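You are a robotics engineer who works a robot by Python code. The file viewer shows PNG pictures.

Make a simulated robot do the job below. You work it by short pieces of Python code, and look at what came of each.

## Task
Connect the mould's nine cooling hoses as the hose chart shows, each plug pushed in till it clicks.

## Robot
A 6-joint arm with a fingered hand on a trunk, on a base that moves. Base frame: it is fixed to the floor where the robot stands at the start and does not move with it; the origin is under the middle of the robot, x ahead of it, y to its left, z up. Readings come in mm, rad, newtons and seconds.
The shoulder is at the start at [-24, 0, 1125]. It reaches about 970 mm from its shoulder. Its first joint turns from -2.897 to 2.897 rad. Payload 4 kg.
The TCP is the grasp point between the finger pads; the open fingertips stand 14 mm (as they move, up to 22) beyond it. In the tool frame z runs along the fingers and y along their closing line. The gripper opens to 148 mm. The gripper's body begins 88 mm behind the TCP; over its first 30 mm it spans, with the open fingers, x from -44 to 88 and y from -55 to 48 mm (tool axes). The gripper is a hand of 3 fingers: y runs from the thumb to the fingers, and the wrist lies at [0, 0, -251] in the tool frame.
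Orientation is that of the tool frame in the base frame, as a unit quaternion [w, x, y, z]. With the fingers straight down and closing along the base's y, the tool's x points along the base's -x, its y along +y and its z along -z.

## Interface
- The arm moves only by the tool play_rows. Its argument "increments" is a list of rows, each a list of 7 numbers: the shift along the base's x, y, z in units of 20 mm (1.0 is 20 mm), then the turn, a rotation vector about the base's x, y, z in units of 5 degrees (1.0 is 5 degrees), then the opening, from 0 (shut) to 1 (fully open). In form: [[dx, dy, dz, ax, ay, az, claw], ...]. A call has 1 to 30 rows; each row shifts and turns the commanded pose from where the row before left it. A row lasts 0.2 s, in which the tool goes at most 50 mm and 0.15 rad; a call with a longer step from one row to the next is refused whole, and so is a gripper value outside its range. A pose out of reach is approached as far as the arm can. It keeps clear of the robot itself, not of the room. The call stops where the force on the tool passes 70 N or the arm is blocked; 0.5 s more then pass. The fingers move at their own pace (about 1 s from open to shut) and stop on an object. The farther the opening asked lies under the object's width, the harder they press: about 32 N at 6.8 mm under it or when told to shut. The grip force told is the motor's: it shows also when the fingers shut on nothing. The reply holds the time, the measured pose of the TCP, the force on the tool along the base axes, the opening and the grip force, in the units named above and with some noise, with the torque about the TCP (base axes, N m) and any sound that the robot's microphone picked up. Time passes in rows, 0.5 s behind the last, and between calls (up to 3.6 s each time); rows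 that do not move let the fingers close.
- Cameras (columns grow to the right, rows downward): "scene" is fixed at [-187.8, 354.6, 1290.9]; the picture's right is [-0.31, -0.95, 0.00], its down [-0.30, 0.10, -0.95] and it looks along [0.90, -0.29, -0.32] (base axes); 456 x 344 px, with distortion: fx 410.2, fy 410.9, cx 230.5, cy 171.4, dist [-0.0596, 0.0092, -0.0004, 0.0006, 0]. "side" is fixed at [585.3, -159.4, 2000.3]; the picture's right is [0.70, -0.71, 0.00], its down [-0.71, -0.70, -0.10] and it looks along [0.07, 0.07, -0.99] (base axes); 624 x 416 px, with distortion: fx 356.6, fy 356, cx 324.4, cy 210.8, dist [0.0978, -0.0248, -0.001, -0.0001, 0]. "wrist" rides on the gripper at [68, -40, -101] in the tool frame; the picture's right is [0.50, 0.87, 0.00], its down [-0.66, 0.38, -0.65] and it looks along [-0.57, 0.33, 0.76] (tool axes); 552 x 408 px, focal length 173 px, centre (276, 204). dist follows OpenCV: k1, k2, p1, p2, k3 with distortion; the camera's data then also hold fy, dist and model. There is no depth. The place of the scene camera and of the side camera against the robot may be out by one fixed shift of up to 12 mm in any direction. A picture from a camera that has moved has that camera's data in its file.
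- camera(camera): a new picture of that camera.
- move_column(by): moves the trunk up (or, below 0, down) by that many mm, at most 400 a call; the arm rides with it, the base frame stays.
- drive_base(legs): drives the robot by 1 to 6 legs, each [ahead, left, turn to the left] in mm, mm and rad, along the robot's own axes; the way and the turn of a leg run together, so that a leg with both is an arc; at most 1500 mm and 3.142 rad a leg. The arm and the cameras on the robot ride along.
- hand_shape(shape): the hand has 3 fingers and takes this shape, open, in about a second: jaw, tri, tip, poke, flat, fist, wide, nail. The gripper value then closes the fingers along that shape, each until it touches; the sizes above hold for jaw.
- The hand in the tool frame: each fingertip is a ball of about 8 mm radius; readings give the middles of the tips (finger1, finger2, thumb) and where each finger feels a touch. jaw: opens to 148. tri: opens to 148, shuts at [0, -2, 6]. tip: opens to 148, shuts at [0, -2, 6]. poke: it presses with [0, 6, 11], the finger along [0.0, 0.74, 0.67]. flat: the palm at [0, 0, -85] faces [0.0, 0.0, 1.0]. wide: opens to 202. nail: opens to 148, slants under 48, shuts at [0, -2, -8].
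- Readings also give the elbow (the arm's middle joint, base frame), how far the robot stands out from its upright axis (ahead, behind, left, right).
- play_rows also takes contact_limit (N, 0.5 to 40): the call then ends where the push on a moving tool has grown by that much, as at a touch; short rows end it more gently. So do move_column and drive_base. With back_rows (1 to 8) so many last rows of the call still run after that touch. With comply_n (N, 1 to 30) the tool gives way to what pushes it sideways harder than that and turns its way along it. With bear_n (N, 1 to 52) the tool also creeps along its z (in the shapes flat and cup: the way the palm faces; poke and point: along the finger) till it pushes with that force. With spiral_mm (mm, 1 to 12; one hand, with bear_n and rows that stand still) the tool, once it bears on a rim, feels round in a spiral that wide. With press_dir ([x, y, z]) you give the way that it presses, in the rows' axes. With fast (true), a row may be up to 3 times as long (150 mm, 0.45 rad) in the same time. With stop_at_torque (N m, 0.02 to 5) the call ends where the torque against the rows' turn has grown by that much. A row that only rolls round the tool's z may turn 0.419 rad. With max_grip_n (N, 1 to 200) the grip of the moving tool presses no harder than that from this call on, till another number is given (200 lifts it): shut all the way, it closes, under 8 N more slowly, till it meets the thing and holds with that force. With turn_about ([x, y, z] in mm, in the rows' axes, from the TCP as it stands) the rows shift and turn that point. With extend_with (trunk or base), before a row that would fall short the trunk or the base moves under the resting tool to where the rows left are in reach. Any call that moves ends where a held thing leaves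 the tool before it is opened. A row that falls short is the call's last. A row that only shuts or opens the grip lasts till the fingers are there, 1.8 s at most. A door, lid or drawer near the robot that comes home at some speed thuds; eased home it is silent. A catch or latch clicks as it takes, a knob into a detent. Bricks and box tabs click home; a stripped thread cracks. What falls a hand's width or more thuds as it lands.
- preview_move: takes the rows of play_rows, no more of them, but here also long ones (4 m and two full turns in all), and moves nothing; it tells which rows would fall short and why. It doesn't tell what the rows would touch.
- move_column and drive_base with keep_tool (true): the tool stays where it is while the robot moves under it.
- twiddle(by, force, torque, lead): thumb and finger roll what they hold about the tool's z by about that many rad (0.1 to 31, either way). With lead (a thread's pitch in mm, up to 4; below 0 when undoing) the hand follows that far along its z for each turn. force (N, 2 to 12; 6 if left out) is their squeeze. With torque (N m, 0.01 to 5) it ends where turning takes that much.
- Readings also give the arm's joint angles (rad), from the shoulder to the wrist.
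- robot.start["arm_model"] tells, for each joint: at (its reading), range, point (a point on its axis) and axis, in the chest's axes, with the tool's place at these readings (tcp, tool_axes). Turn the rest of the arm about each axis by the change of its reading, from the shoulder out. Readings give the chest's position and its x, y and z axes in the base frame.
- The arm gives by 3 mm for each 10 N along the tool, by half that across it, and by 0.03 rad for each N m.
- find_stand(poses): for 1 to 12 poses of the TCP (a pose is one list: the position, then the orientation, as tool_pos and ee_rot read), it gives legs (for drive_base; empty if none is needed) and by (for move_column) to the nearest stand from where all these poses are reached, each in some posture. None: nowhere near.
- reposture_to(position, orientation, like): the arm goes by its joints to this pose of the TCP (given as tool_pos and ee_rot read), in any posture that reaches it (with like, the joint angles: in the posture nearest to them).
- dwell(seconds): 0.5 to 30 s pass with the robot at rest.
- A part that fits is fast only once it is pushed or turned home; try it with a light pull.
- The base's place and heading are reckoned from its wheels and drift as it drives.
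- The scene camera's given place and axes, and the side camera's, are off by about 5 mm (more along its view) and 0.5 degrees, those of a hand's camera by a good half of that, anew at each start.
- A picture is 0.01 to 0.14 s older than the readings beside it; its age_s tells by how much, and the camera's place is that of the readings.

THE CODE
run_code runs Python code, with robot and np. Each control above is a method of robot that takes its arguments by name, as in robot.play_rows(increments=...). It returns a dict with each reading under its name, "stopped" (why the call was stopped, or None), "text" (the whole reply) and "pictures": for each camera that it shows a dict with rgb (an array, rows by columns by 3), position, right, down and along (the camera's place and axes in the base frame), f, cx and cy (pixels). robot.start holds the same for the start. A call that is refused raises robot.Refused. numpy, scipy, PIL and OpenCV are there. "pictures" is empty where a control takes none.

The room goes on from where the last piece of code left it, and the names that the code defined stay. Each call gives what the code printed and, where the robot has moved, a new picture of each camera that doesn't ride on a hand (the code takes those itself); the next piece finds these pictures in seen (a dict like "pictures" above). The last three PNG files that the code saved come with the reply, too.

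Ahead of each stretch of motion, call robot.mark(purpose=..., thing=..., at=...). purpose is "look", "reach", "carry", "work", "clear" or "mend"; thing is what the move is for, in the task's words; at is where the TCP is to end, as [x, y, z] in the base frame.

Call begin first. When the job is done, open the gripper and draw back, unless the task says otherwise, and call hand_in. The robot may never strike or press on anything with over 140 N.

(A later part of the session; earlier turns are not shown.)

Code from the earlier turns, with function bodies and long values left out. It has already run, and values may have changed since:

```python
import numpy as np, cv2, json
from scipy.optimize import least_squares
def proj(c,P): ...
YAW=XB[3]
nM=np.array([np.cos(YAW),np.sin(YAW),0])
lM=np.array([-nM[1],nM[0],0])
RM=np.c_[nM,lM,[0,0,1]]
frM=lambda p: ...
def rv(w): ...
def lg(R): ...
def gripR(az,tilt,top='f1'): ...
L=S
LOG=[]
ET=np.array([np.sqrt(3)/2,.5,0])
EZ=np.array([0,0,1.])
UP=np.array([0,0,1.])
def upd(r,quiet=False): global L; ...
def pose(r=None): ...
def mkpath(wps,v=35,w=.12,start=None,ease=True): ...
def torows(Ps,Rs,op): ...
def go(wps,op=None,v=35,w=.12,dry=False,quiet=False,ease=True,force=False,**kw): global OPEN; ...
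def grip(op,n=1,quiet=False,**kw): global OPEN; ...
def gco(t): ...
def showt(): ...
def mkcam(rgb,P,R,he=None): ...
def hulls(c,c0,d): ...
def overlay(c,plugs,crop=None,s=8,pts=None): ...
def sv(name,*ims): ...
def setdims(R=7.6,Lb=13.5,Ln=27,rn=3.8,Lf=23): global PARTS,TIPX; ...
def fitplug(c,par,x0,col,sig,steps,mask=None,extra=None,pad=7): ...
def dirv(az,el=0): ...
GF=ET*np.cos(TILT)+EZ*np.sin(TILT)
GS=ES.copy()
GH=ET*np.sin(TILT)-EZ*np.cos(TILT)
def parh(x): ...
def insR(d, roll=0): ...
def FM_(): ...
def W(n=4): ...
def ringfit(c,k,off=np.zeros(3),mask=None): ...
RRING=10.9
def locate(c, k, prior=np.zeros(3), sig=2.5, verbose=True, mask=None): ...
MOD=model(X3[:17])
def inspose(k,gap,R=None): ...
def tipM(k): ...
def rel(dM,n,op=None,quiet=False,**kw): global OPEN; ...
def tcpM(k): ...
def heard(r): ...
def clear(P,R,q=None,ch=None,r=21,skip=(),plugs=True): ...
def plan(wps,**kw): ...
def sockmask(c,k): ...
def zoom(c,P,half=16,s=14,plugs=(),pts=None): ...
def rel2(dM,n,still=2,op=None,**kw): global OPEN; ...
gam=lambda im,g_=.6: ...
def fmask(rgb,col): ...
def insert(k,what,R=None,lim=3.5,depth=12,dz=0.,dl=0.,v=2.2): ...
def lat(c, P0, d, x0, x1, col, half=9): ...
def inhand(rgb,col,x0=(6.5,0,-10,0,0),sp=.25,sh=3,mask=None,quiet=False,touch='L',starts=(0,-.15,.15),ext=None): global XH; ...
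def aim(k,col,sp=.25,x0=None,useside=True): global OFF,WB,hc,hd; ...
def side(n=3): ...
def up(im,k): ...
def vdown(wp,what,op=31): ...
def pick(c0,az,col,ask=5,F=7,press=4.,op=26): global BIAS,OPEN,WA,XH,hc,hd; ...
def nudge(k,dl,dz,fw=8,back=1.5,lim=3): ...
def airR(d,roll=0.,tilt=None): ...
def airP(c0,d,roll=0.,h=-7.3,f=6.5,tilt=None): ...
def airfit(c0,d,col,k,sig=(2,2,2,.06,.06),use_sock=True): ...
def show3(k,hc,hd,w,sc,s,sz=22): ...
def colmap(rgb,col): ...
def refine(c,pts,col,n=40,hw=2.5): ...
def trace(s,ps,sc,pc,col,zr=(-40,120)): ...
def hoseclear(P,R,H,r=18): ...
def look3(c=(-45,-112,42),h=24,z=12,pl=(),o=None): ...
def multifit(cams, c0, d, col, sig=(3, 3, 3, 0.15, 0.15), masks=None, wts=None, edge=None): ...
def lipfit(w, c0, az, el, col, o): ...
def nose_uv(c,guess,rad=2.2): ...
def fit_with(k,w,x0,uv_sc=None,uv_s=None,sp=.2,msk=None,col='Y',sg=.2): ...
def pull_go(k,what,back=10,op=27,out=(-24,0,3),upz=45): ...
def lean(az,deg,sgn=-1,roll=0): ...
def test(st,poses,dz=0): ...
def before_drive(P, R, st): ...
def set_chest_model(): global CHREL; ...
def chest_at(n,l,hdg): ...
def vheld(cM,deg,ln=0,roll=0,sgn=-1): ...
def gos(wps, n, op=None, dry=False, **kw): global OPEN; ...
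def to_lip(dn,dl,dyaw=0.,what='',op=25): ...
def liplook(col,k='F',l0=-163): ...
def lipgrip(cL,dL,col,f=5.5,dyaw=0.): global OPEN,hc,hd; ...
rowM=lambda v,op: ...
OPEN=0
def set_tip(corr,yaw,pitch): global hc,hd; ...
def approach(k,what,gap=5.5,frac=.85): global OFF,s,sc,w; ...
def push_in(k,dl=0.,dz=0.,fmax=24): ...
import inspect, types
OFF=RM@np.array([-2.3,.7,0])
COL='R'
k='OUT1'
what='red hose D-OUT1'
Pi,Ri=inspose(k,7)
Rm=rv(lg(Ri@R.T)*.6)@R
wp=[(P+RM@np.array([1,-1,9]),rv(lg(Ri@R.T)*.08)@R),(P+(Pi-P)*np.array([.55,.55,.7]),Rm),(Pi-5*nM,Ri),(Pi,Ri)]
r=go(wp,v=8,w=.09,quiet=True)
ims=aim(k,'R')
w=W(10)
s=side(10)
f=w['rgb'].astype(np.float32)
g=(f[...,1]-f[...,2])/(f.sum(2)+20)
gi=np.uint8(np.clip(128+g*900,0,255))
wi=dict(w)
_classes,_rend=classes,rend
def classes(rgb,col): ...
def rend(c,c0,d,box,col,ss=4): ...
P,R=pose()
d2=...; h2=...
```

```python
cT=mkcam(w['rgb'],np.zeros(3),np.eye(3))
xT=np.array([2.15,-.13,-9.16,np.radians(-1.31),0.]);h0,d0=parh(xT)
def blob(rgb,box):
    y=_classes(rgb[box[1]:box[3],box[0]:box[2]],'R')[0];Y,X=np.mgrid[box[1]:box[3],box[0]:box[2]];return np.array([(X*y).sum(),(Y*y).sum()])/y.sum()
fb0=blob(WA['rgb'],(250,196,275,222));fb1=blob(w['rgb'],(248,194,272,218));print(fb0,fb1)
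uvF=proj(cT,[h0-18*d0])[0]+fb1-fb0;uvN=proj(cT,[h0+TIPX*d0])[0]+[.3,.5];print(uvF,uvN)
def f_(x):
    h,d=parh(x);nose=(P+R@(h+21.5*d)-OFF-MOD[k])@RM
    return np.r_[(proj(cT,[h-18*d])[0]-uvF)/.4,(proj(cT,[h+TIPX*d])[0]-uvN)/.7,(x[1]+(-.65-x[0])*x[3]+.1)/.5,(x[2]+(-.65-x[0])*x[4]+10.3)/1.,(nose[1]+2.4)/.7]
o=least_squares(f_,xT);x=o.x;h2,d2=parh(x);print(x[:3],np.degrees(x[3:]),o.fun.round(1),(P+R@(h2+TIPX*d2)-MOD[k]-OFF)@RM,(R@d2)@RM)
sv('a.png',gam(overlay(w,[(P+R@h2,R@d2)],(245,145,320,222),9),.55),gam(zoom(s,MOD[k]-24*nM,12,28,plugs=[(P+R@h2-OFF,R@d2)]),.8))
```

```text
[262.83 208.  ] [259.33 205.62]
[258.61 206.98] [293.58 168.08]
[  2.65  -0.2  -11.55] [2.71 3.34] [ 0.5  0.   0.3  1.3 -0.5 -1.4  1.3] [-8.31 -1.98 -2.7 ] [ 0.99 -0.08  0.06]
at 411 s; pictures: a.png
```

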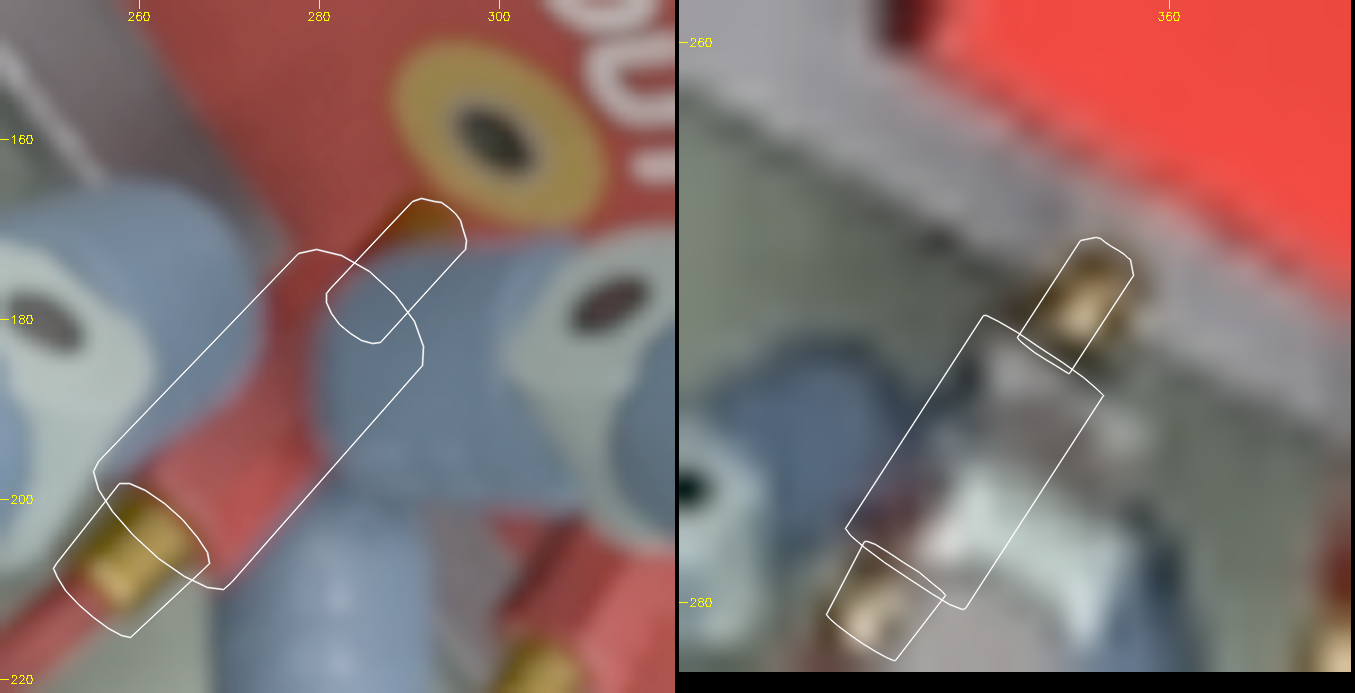

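```python
XH=np.array([2.65,-.2,-11.4,np.radians(2.5),np.radians(4.)]);hc,hd=parh(XH);print(tipM(k))
Ri=insR(hd);Ri=rv(lg(Ri@R.T)*.7)@R
im,dep,snap=insert(k,what,R=Ri,depth=11);sv('a.png',im)
```

```text
[-8.33 -1.88 -2.23]
STOPPED stopped in row 6: the force on the tool changed by as much as was asked; the commanded pose now lies on the row's line, as far along as the tool got
depth -1.9 pinch off axis [ 0.5 -0.7] F [-2.5  0.2 -0.6] [] 7.0 t 412.4
tips(f,s,h) [[5.9, 0.5, 4.6], [-1.6, 13.9, -9.4], [0.2, -13.2, -9.5]] touch [None, [-1.1, 7.6, -9.7], [0.0, -7.4, -11.3]]
depth by picture -1.9 [0. 0. 0.]
at 413 s; pictures: scene, side, a.png
```

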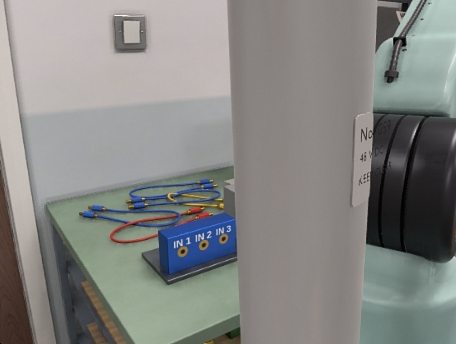

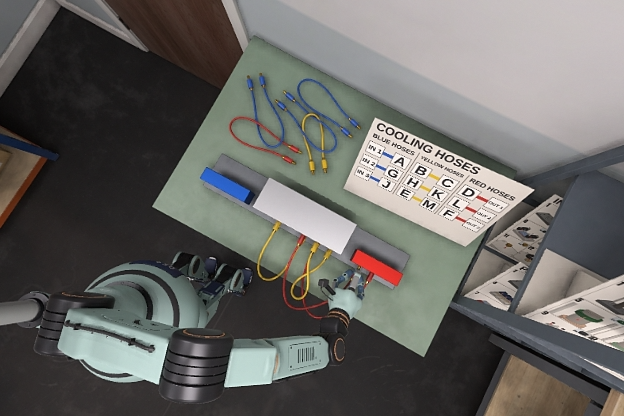

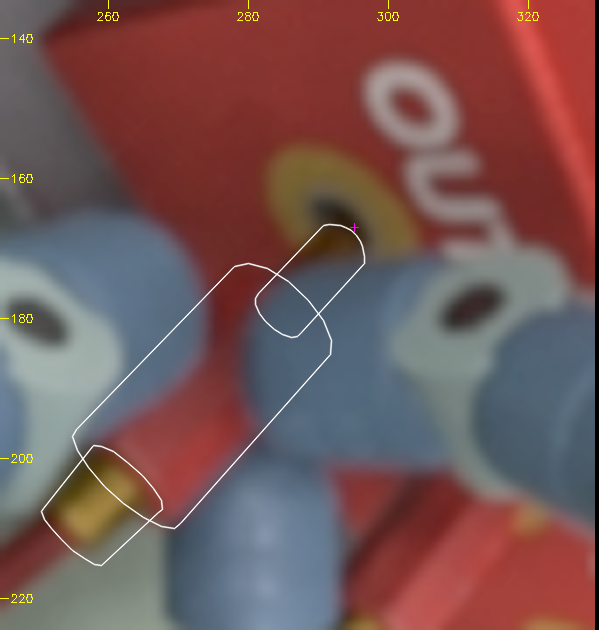

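```python
w=W(12);s=side(10);P,R=pose()
a=np.arange(24)*np.pi/12;E=np.outer(np.cos(a),lM)+np.outer(np.sin(a),UP)
o=ringfit(w,k,OFF,None);print(o and {a_:b_ for a_,b_ in o.items() if a_ in('uv','r','n','d')})
im1=gam(overlay(w,[],(278,150,310,182),24),.5);im2=gam(overlay(w,[],(278,150,310,182),24,proj(w,np.vstack([MOD[k]+OFF+11.3*E,MOD[k]+OFF+4.4*E[::2]]))),.5)
sv('a.png',im1,im2);sv('b.png',gam(zoom(s,MOD[k]-18*nM,12,28,plugs=[(P+R@hc-OFF,R@hd)]),.8))
print(proj(w,[MOD[k]+OFF,MOD[k]+OFF+lM,MOD[k]+OFF+UP,MOD[k]+OFF+nM]),lat(s,P+R@hc-OFF,R@hd,18,25,'Y'),RRING)
```

```text
None
[[295.19 167.04]
 [294.69 166.11]
 [296.05 167.05]
 [295.85 166.27]] (-2.645717065717716, 41.043540954589844) 10.9
at 413 s; pictures: a.png, b.png
```

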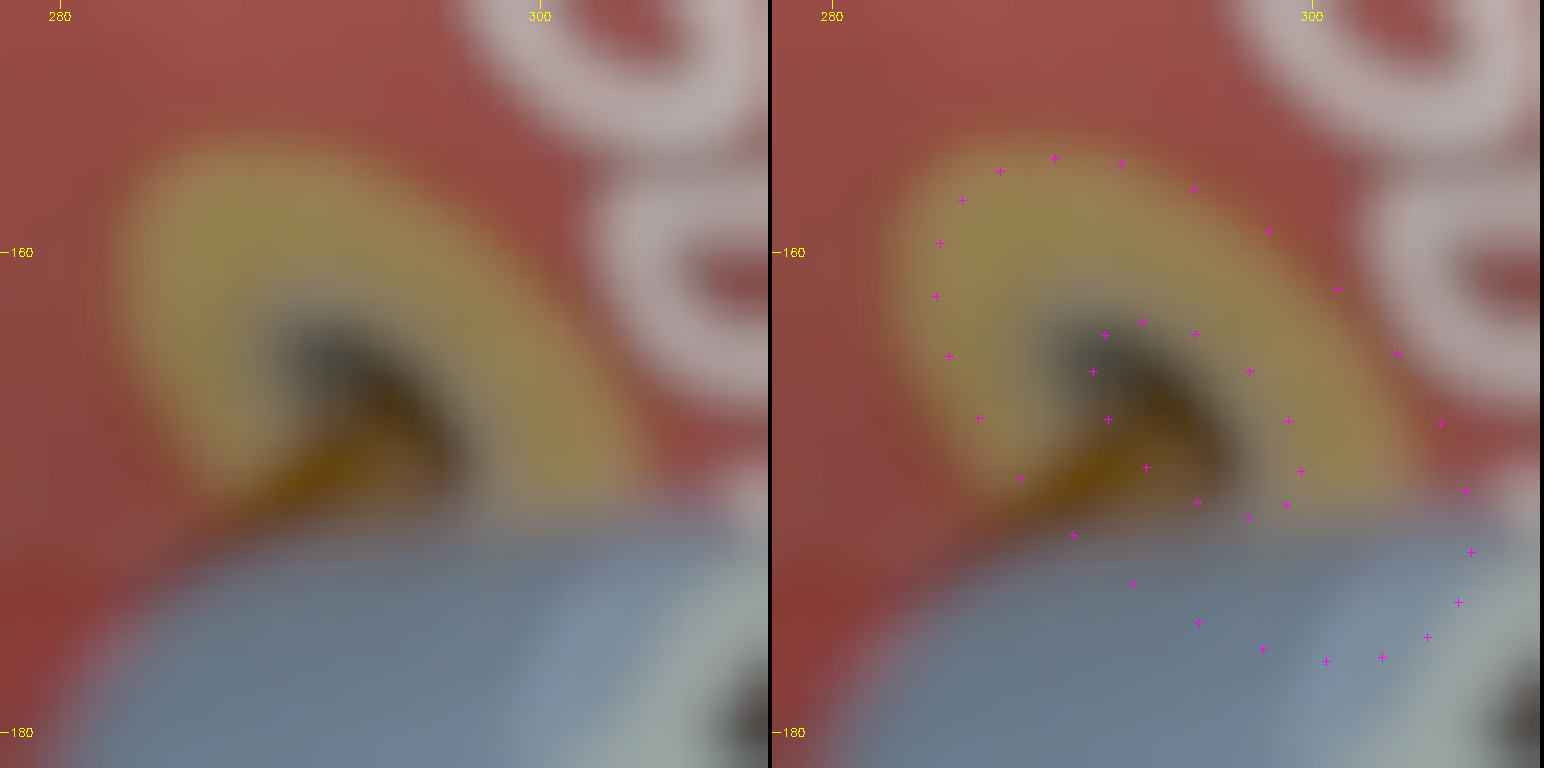

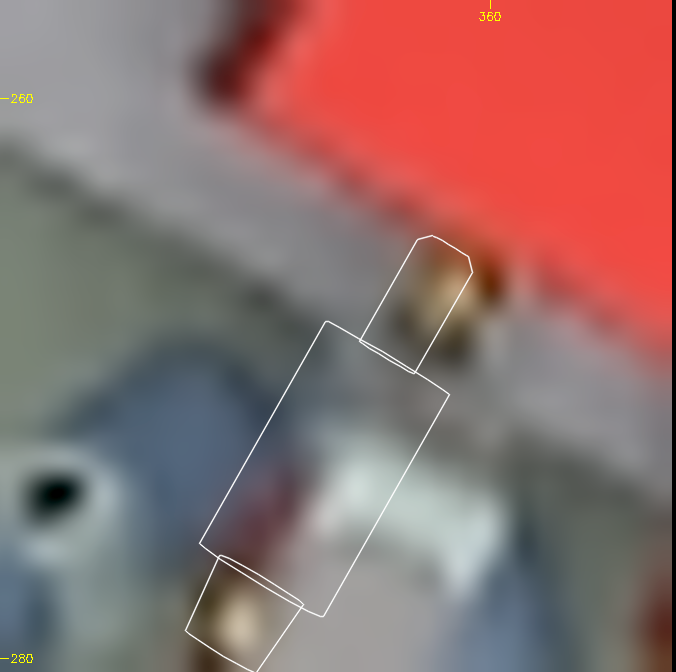

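```python
OFF=OFF+RM@np.array([-1.6,2.1,.4])
ims=nudge(k,2.3,.6,fw=10,back=1.5,lim=3.5);print(tipM(k));sv('a.png',ims[0])
```

```text
STOPPED stopped in row 6: the force on the tool changed by as much as was asked; the commanded pose now lies on the row's line, as far along as the tool got
moved [4.4 3.9 0.6] F [-1.   0.4 -1. ] []
tips(f,s,h) [[6.4, 0.6, 4.8], [-1.6, 13.9, -9.4], [0.2, -13.2, -9.5]] touch [[10.6, 2.2, -2.6], [-1.0, 8.0, -9.6], [-0.8, -7.3, -11.2]]
[4.06 1.55 0.31]
at 415 s; pictures: scene, side, a.png
```

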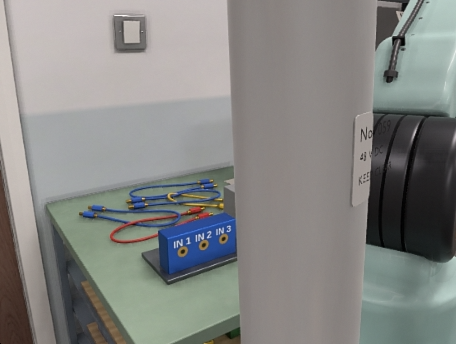

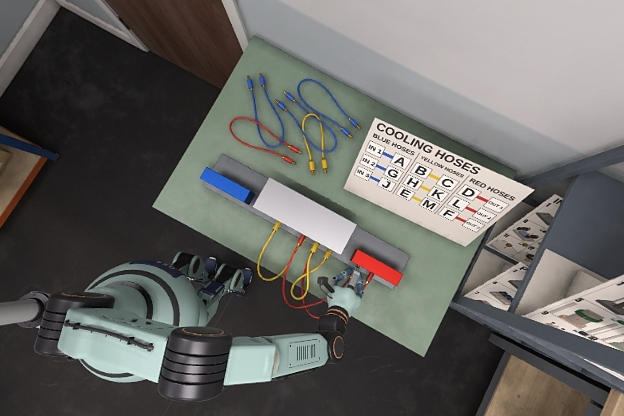

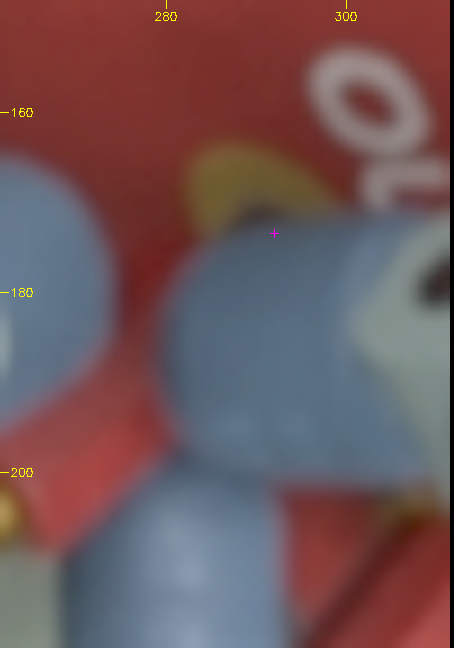

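```python
w=W(12);s=side(10);P,R=pose()
im1=gam(overlay(w,[(P+R@hc,R@hd)],(245,150,315,222),10),.5);im2=gam(overlay(w,[],(275,156,305,186),24,proj(w,np.vstack([MOD[k]+OFF+11.3*E,MOD[k]+OFF+4.4*E[::2]]))),.5)
sv('a.png',im1,im2);sv('b.png',gam(zoom(s,MOD[k]-18*nM,12,28,plugs=[(P+R@hc-OFF,R@hd)]),.8))
print(blob(w['rgb'],(246,194,272,220)),fb1,FM_())
```

```text
[257.77 205.68] [259.33 205.62] [-1.02  0.41 -1.  ]
at 415 s; pictures: a.png, b.png
```

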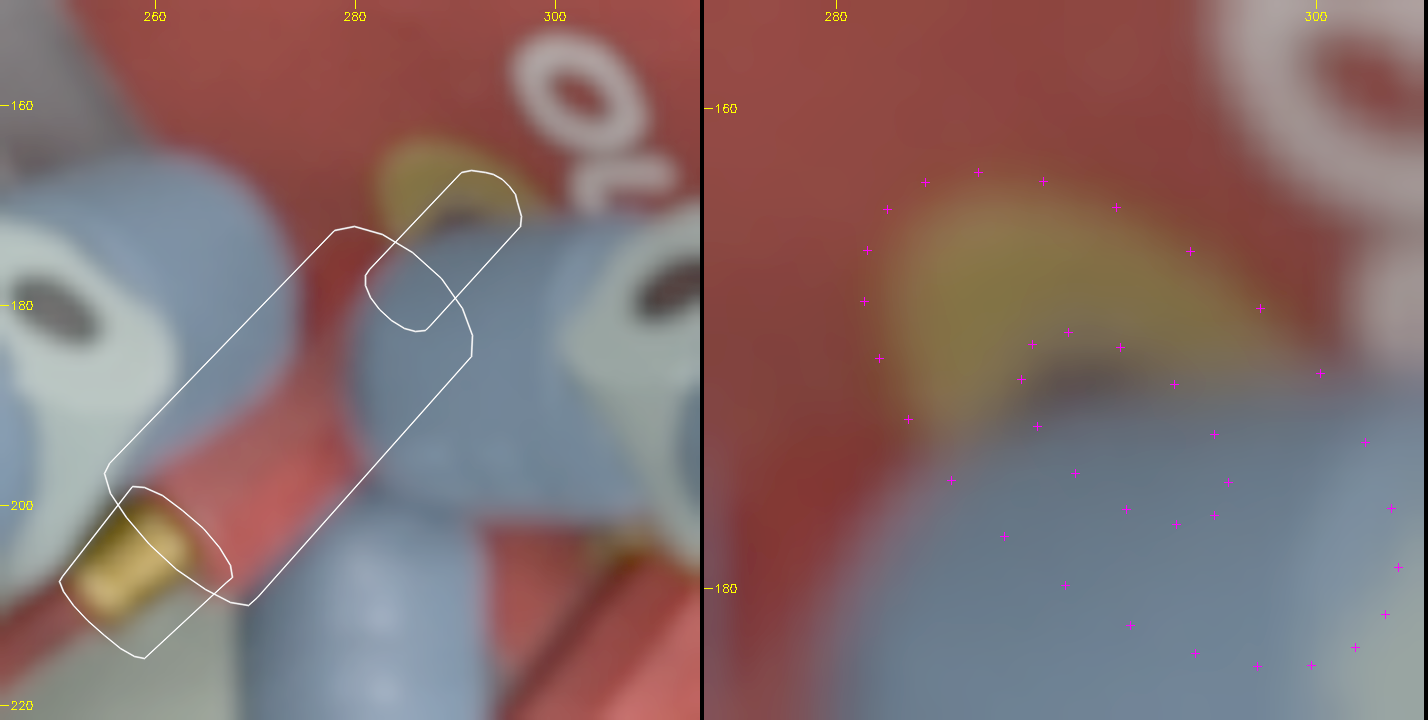

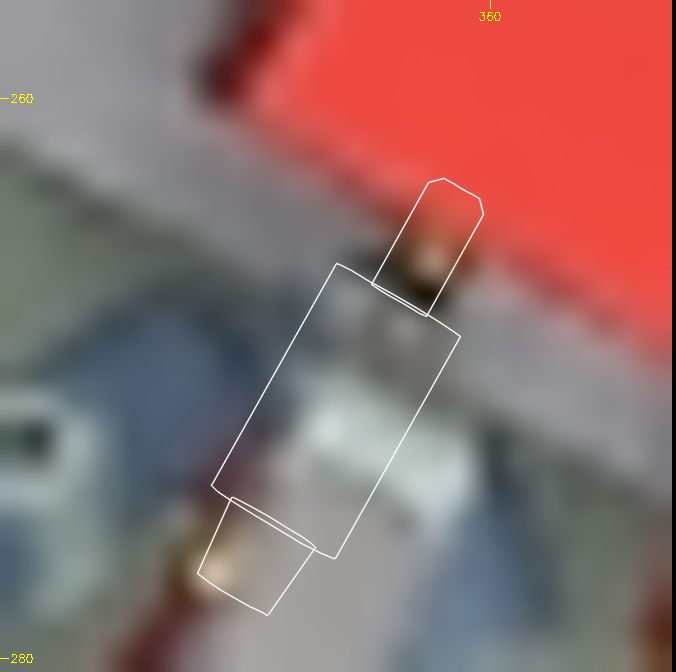

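```python
r=rel([7,-2.0,.2],4,op=4/148,max_grip_n=9,quiet=True);print(tipM(k),tcpM(k),FM_(),heard(r),r['gripper_force']);showt()
w=W(8);s=side(8);P,R=pose()
print(blob(w['rgb'],(244,194,272,222)))
sv('a.png',gam(overlay(w,[(P+R@hc,R@hd)],(245,150,315,222),10,proj(w,np.vstack([MOD[k]+OFF+11.3*E]))),.5),gam(zoom(s,MOD[k]-18*nM,12,28,plugs=[(P+R@hc-OFF,R@hd)]),.8))
```

```text
[8.83 1.22 0.64] [-20.77   1.52  11.53] [-5.53  1.05  0.9 ] [] 8.9
tips(f,s,h) [[2.0, -0.5, 4.1], [-0.6, 13.4, -7.9], [-0.7, -11.3, -8.3]] touch [[6.3, 0.1, -5.4], [1.0, 7.3, -12.5], [-0.6, -7.0, -9.7]]
[252.03 210.91]
at 416 s; pictures: scene, side, a.png
```

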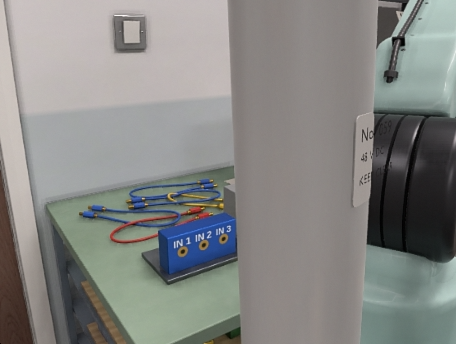

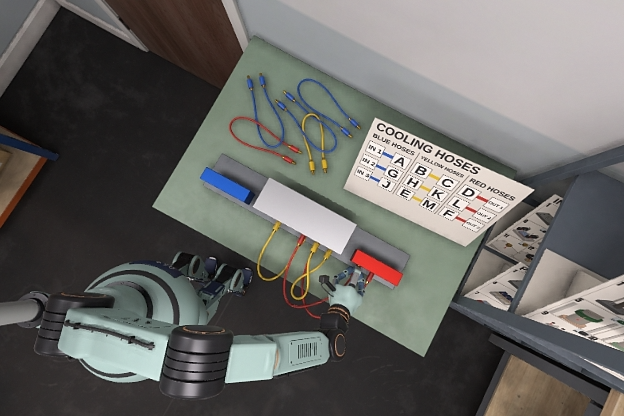

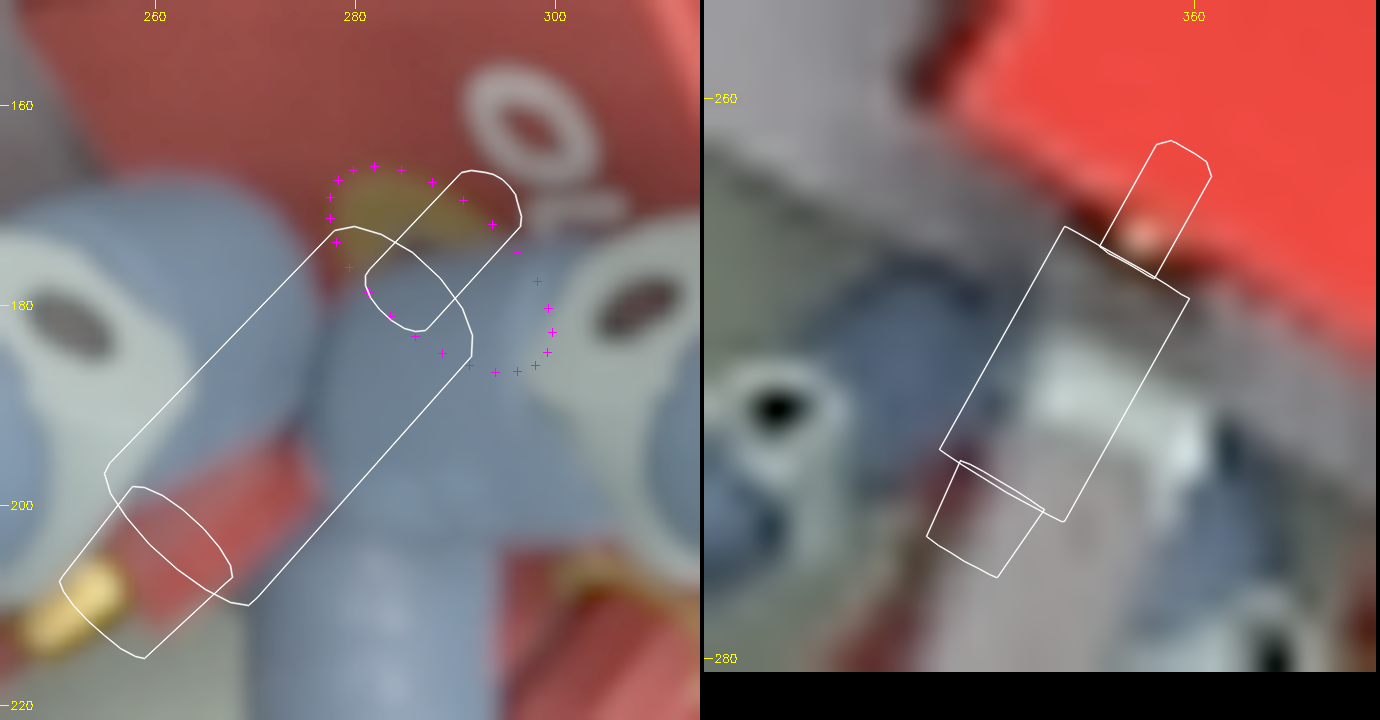

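```python
w=W(12)
par=lambda x:(MOD[k]+OFF+dirv(YAW+x[1],x[2])*(x[0]-TIPX),dirv(YAW+x[1],x[2]))
M_=fmask(w['rgb'],'R').copy();M_[:192]=0
for x0 in([5,0,.1],[2,0,.25],[8,0,.2]):
    x,e=fitplug(w,par,x0,'R',[5,.3,.3],[.3,.015,.015],M_);print(x[0],np.degrees(x[1:]),e)
cS,dS=par(x)
sv('a.png',gam(overlay(w,[(cS,dS)],(230,150,315,232),9),.5),gam(zoom(s,MOD[k]-24*nM,14,24,plugs=[(cS-OFF,dS)]),.8));sv('b.png',up(w['rgb'][100:330,120:420],4))
print(gco((cS-P)@R),gco(dS@R))
```

```text
4.894504833774473 [ 1.91 18.43] 0.06512013724335684
3.49510943329669 [-4.1   8.69] 0.06982350603405373
4.0181988269081765 [-1.59 12.6 ] 0.06859036092414236
[ -1.38   0.84 -16.74] [0.96 0.05 0.26]
at 416 s; pictures: a.png, b.png
```

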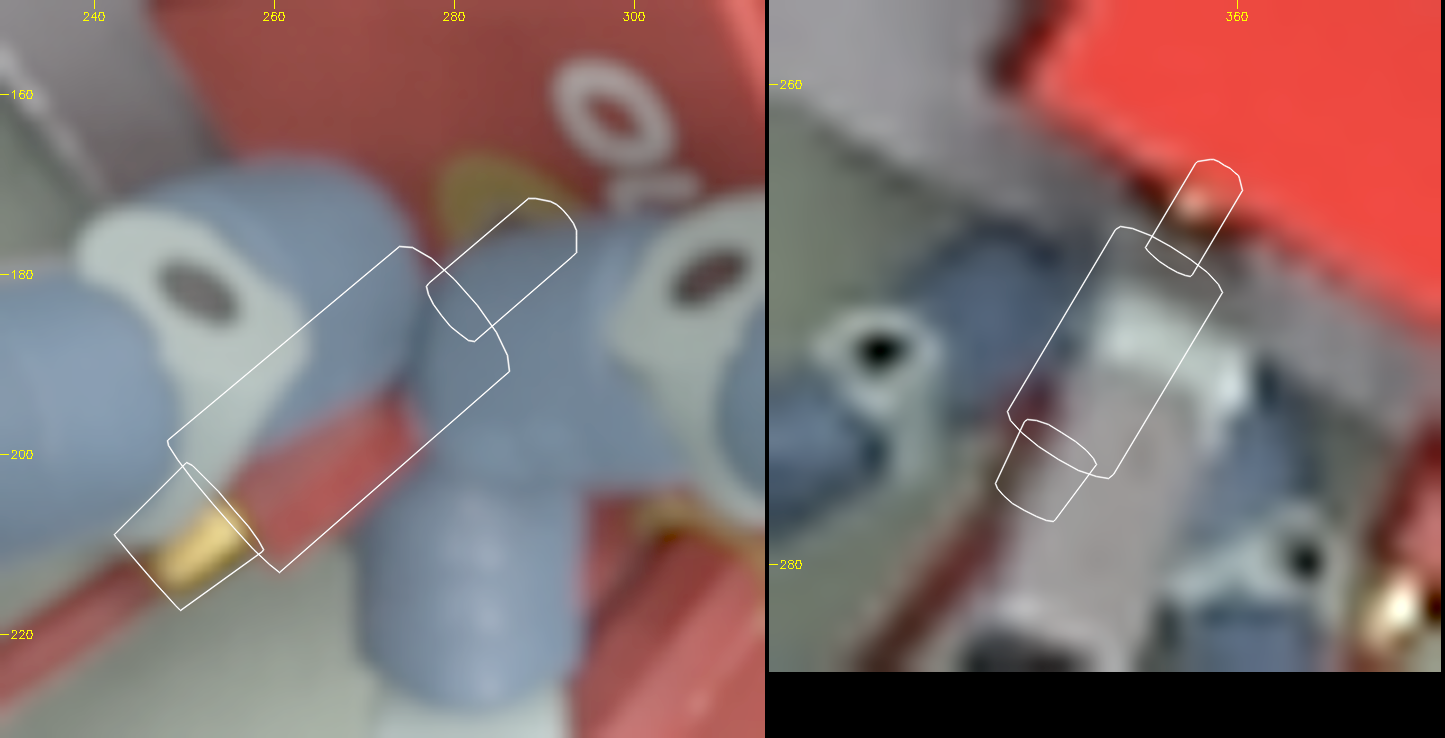

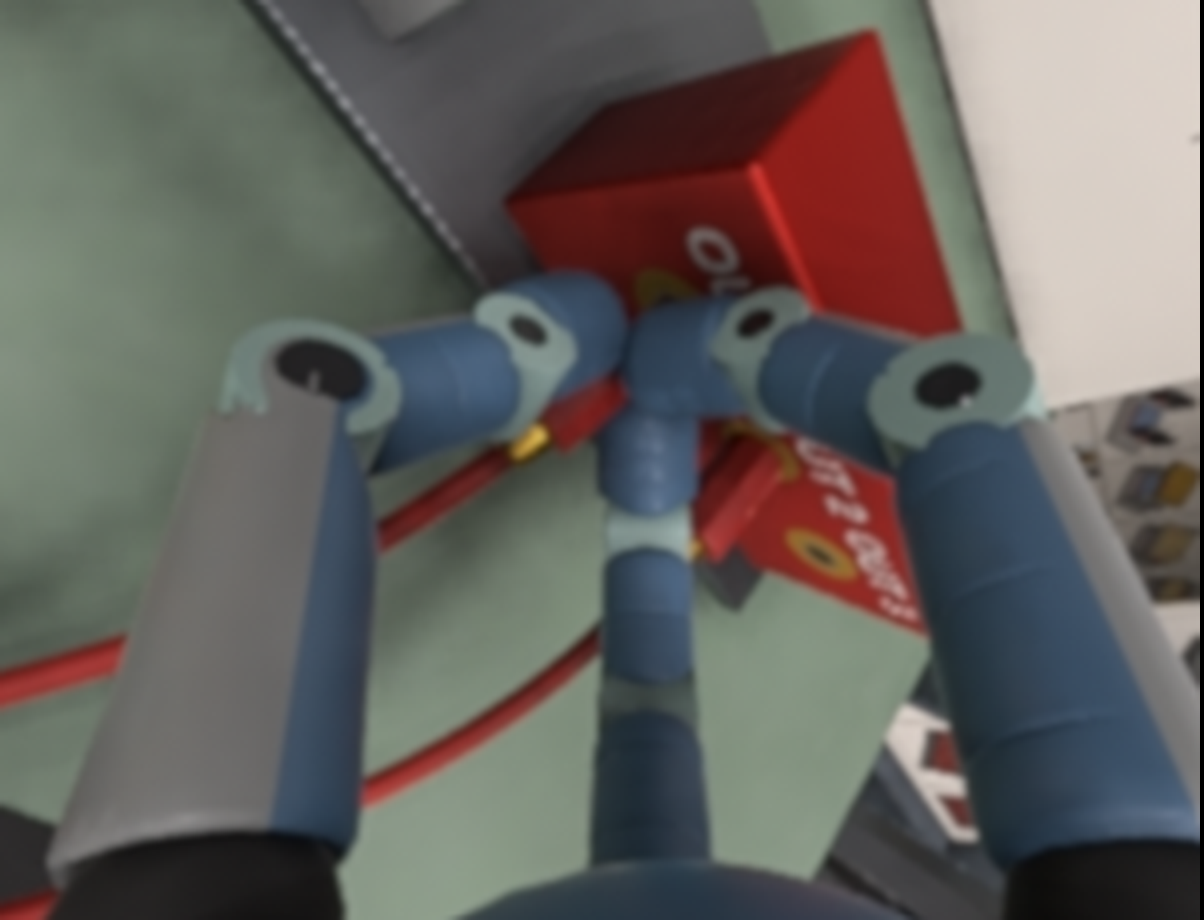

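```python
def facemask(w,k):
    m=np.ones((408,552),np.float32)
    if k.startswith(('OUT','IN')):
        sg=-1 if k[0]=='O' else 1
        pts=np.array([frM([n,sg*l,z])+OFF for n in(-1,38) for l in(179,334) for z in(7,84)])
        pts=pts[(pts-w['position'])@w['along']>10]
        cv2.fillConvexPoly(m,np.int32(np.clip(cv2.convexHull(proj(w,pts).astype(np.float32))[:,0],-3000,3000)),0)
    return m
def shoulder2(k,x0,tilt=58,yaw=0.,dz=0.,sig=(2,.03,.08)):
    global OPEN,OFF
    F=FM_();P,R0=pose();R=gripR(YAW+np.radians(yaw),np.radians(tilt));tp=R@(-6*ET+5.5*EZ)
    par=lambda x:(MOD[k]+OFF+dirv(YAW+x[1],x[2])*(x[0]-TIPX),dirv(YAW+x[1],x[2]))
    tg=lambda x:par(x)[0]-par(x)[1]*(13.7+8.0)+UP*(-1.0+dz)-tp
    tgt=tg(x0)
    robot.mark(purpose='work',thing='push plug home in '+k,at=list(map(float,tgt+12*nM)))
    P1=P+nM*min(-1,F[0]*.4)
    Ps,Rs=mkpath([(tgt,R)],v=7,w=.09,start=(P1,R0),ease=False)
    OPEN=23/148;rows=[list(map(float,np.r_[(P1-P)/20,0,0,0,OPEN])),[0,0,0,0,0,0,OPEN]]+torows(Ps,Rs,OPEN)
    r=upd(robot.play_rows(increments=rows),True)
    w=W(3)
    x,e=fitplug(w,par,x0,COL,sig,[.3,.015,.015],fmask(w['rgb'],COL)*sockmask(w,k)*facemask(w,k))
    im=gam(overlay(w,[par(x)],(245,135,330,225),7),.6);err=(tg(x)-pose()[0])@RM
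    print('stuck depth %.1f yaw %.1f pitch %.1f e %.3f'%(x[0],np.degrees(x[1]),np.degrees(x[2]),e),'shoulder err',err.round(1),FM_().round(1))
    if x[0]<1.5 or np.abs(err).max()>7 or e>.25:print('CHECK');return im,False,x
    r=rel2(err,1,4,op=0,max_grip_n=8.5);print('closed',FM_().round(1),r['gripper_force'],r['grip_width']);showt()
    return im,r['grip_width']<11.2,x
im,ok,x=shoulder2(k,np.array([4.2,np.radians(-2.),np.radians(12.)]));print(ok)
w=W(3);sv('a.png',im,gam(overlay(w,[],(245,135,330,225),7),.6))
```

```text
stuck depth 4.9 yaw -4.9 pitch 23.0 e 0.059 shoulder err [ 1.2  1.2 -8.8] [-0.1 -0.5  1.4]
CHECK
False
at 418 s; pictures: scene, side, a.png
```

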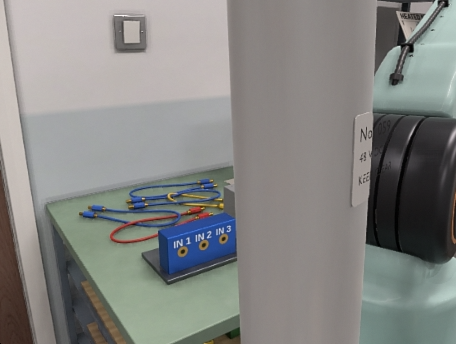

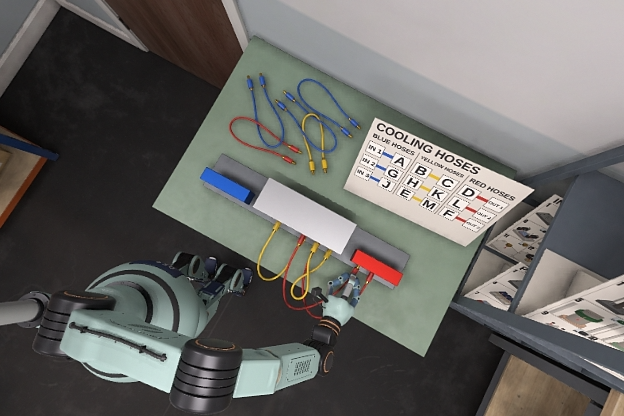

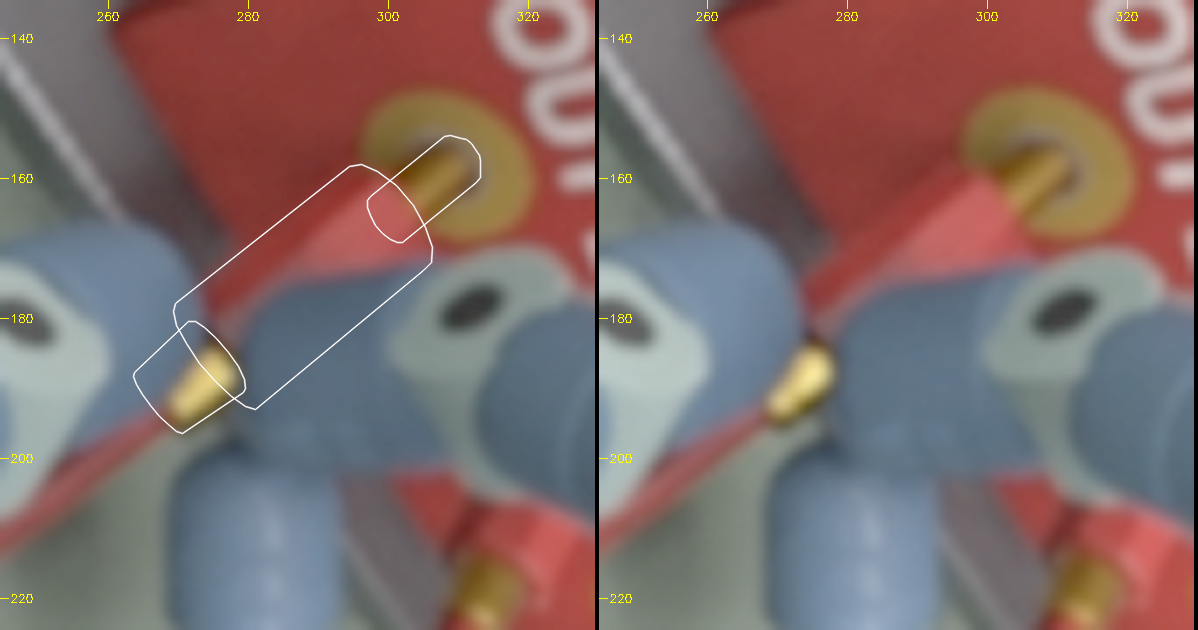

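```python
showt();w=W(10);s=side(10);P,R=pose();print(tcpM(k),FM_())
o=locate(w,k,OFF);print(ringfit(w,k,OFF,None) is not None)
par=lambda x:(MOD[k]+OFF+dirv(YAW+x[1],x[2])*(x[0]-TIPX),dirv(YAW+x[1],x[2]))
for x0 in([4,0,.35],[4,-.15,.2],[3,.05,.45]):
    x,e=fitplug(w,par,x0,'R',[3,.3,.3],[.3,.015,.015],fmask(w['rgb'],'R')*facemask(w,k));print(x[0],np.degrees(x[1:]),e)
cS,dS=par(x)
sv('a.png',gam(overlay(w,[(cS,dS)],(230,140,330,232),8),.5),gam(zoom(s,MOD[k]-24*nM,14,26,plugs=[(cS-OFF,dS)]),.8));sv('b.png',up(w['rgb'][100:330,120:420],4))
```

```text
tips(f,s,h) [[3.7, -0.1, 5.3], [-1.8, 13.6, -8.8], [-2.1, -13.1, -7.2]] touch [[8.7, -0.4, -3.4], None, None]
[-43.31   2.3   -1.57] [-0.15 -0.48  1.4 ]
rings [('OUT1', [3.4, 3.0], np.float64(11.01), 24)] off M [-2.54  2.72  2.18] res 0.1 dP [-0.97 -2.3   1.73]
True
4.9814491497762905 [-5.55 23.64] 0.04375811657062967
4.280686590099738 [-7.04 21.03] 0.04516314237687263
4.67348300068077 [-6.3  22.42] 0.04599242057105186
at 418 s; pictures: a.png, b.png
```

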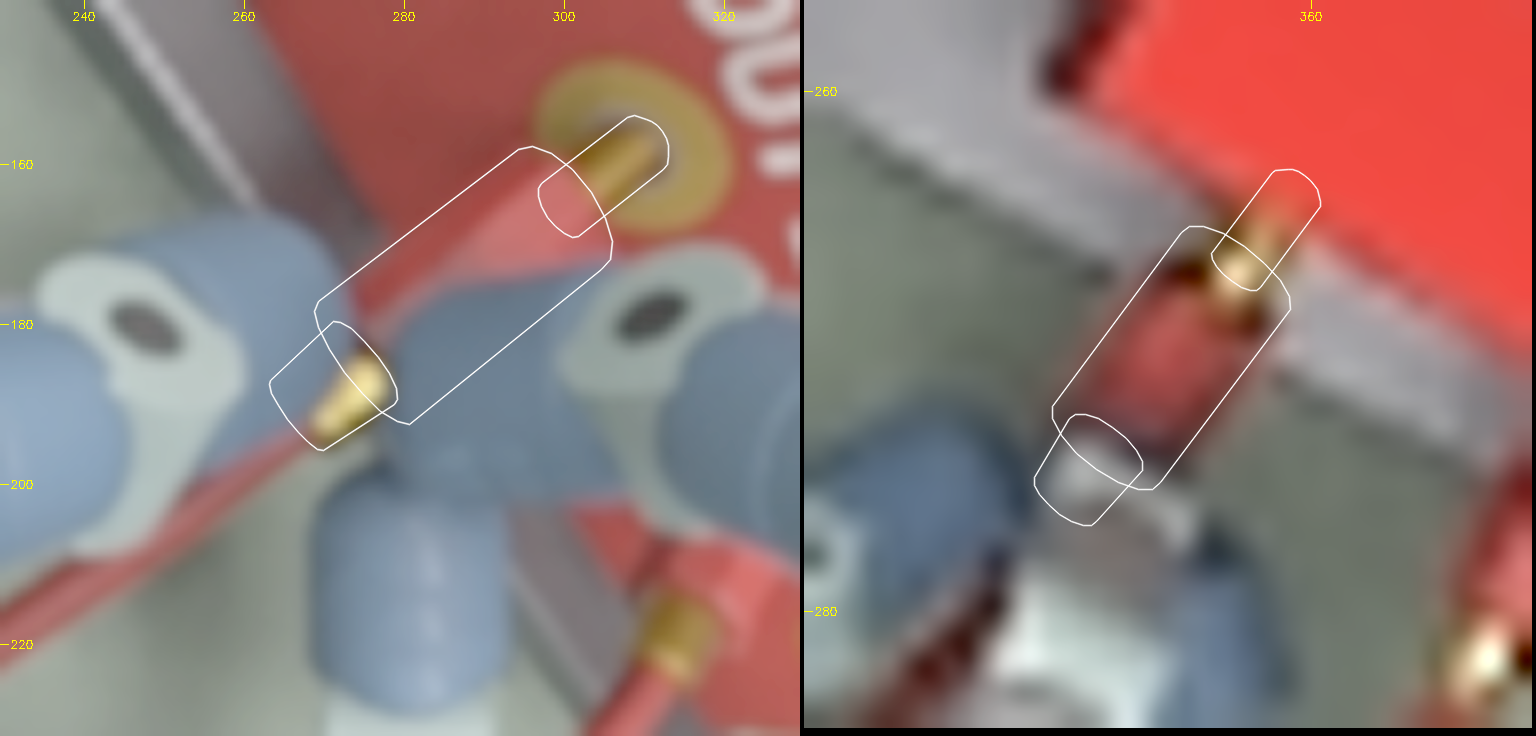

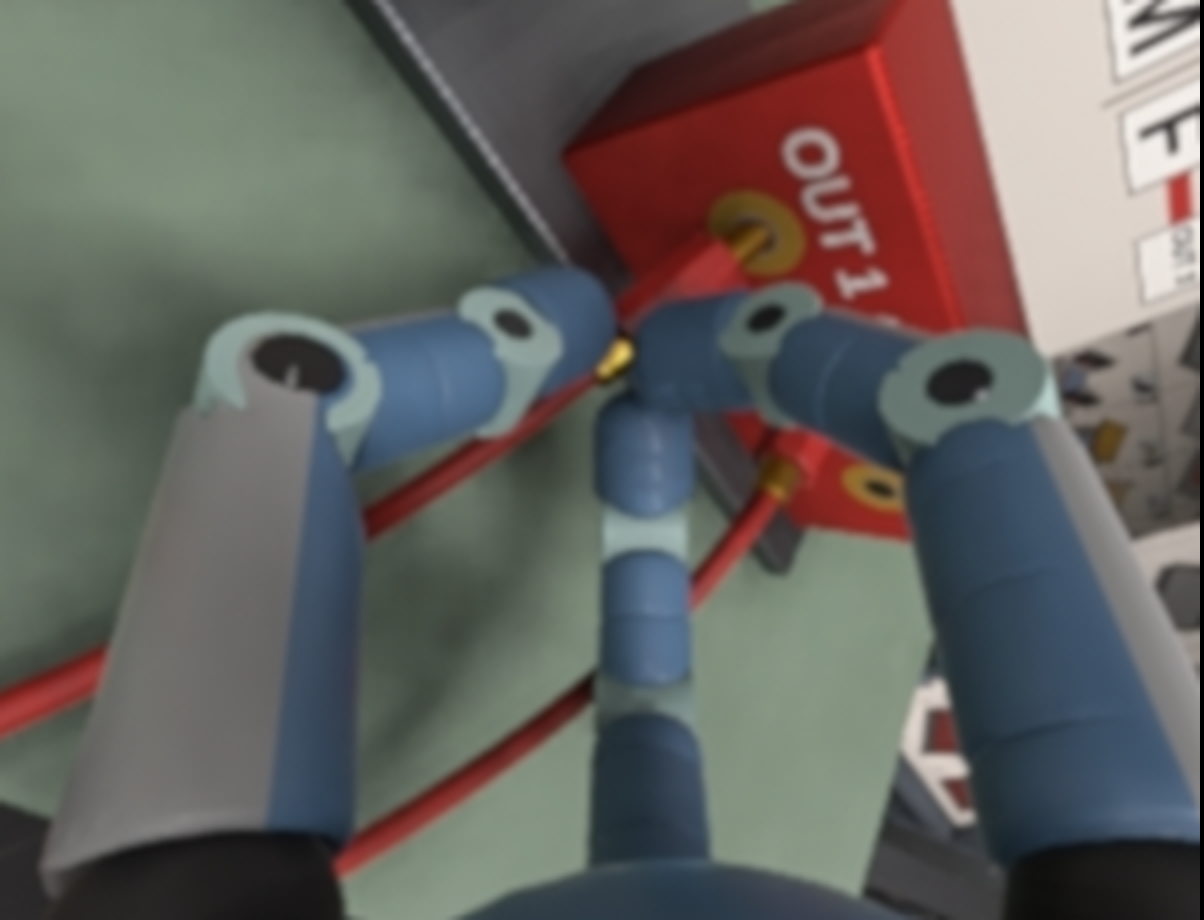

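```python
print(L['text']);print([ (round(l['time'],1),l['grip_width'],l['gripper_force']) for l in LOG[-8:]])
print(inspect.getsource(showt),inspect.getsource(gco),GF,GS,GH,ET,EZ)
for t in L['fingertips'] if not isinstance(L['fingertips'],dict) else L['fingertips'].values(): print(((P+R@np.array(t)-MOD[k]-OFF)@RM).round(1))
print('touch',((P+R@np.array(L['touch'][0])-MOD[k]-OFF)@RM).round(1),'rear centre',((cS-13.7*dS-MOD[k]-OFF)@RM).round(1))
```

```text
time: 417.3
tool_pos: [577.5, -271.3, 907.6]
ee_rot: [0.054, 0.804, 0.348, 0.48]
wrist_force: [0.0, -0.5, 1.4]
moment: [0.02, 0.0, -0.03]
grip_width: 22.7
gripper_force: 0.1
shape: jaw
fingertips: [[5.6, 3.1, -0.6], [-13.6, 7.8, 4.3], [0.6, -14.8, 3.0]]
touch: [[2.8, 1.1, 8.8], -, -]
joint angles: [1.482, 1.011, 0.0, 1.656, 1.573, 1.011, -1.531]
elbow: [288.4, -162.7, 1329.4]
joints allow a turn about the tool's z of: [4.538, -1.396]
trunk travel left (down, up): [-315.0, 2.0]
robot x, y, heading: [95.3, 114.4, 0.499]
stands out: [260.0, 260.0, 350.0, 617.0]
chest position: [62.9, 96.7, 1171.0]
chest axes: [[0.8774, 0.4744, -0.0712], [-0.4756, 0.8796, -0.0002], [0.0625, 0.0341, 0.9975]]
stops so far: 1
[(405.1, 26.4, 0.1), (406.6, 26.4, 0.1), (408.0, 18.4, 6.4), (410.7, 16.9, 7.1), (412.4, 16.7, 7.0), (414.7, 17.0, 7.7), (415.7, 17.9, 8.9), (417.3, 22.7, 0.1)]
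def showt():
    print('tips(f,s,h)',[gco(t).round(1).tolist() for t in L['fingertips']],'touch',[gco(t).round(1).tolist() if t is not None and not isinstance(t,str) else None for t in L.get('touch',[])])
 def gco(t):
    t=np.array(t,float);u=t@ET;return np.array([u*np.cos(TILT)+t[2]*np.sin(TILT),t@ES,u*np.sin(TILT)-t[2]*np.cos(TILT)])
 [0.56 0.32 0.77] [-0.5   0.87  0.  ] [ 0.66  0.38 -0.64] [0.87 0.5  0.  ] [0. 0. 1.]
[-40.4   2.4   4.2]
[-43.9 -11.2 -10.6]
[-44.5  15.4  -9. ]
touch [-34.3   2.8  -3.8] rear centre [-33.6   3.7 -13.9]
at 418 s; pictures: none, as the robot has not moved
```

```python
OFF=o.copy()
R2=gripR(YAW+np.radians(-3),np.radians(67));tp=R2@(-6*ET+5.5*EZ)
par=lambda x:(MOD[k]+OFF+dirv(YAW+x[1],x[2])*(x[0]-TIPX),dirv(YAW+x[1],x[2]))
tg=lambda x:par(x)[0]-par(x)[1]*(13.7+8.0)+UP*(-1.0)-tp
x0=np.array([4.3,np.radians(-5),np.radians(19)])
print({a_:round(b_[0],1) for a_,b_ in clear(tg(x0),R2,r=22).items() if b_[0]<15})
robot.mark(purpose='mend',thing='red plug hanging in OUT1, regrip at its ferrule',at=list(map(float,tg(x0))))
r=grip(29/148,1,quiet=True);showt()
r=go([(tg(x0),R2)],v=6,w=.07,ease=False,quiet=True);showt()
w=W(3)
x,e=fitplug(w,par,x0,COL,[2,.03,.1],[.3,.015,.015],fmask(w['rgb'],COL)*sockmask(w,k)*facemask(w,k))
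im=gam(overlay(w,[par(x)],(245,135,330,225),7),.6);err=(tg(x)-pose()[0])@RM
print('stuck depth %.1f yaw %.1f pitch %.1f e %.3f'%(x[0],np.degrees(x[1]),np.degrees(x[2]),e),'shoulder err',err.round(1),FM_().round(1))
if x[0]<1.5 or np.abs(err).max()>7 or e>.25:print('CHECK')
else:
    r=rel2(err,1,4,op=0,max_grip_n=8.5);print('closed',FM_().round(1),r['gripper_force'],r['grip_width']);showt()
w=W(3);sv('a.png',im,gam(overlay(w,[],(245,135,330,225),7),.6))
```

```text
{}
tips(f,s,h) [[7.2, 0.4, 7.5], [-1.8, 17.7, -8.5], [-2.2, -17.3, -9.8]] touch [[10.3, -2.2, 0.6], None, None]
tips(f,s,h) [[6.6, -0.9, 6.0], [-2.7, 16.5, -9.1], [-2.2, -17.3, -9.8]] touch [[9.9, -2.1, -1.6], None, None]
stuck depth 1.3 yaw -8.2 pitch 27.2 e 0.065 shoulder err [ 0.3  4.3 -7. ] [-0.2  1.   1.5]
CHECK
at 420 s; pictures: scene, side, a.png
```

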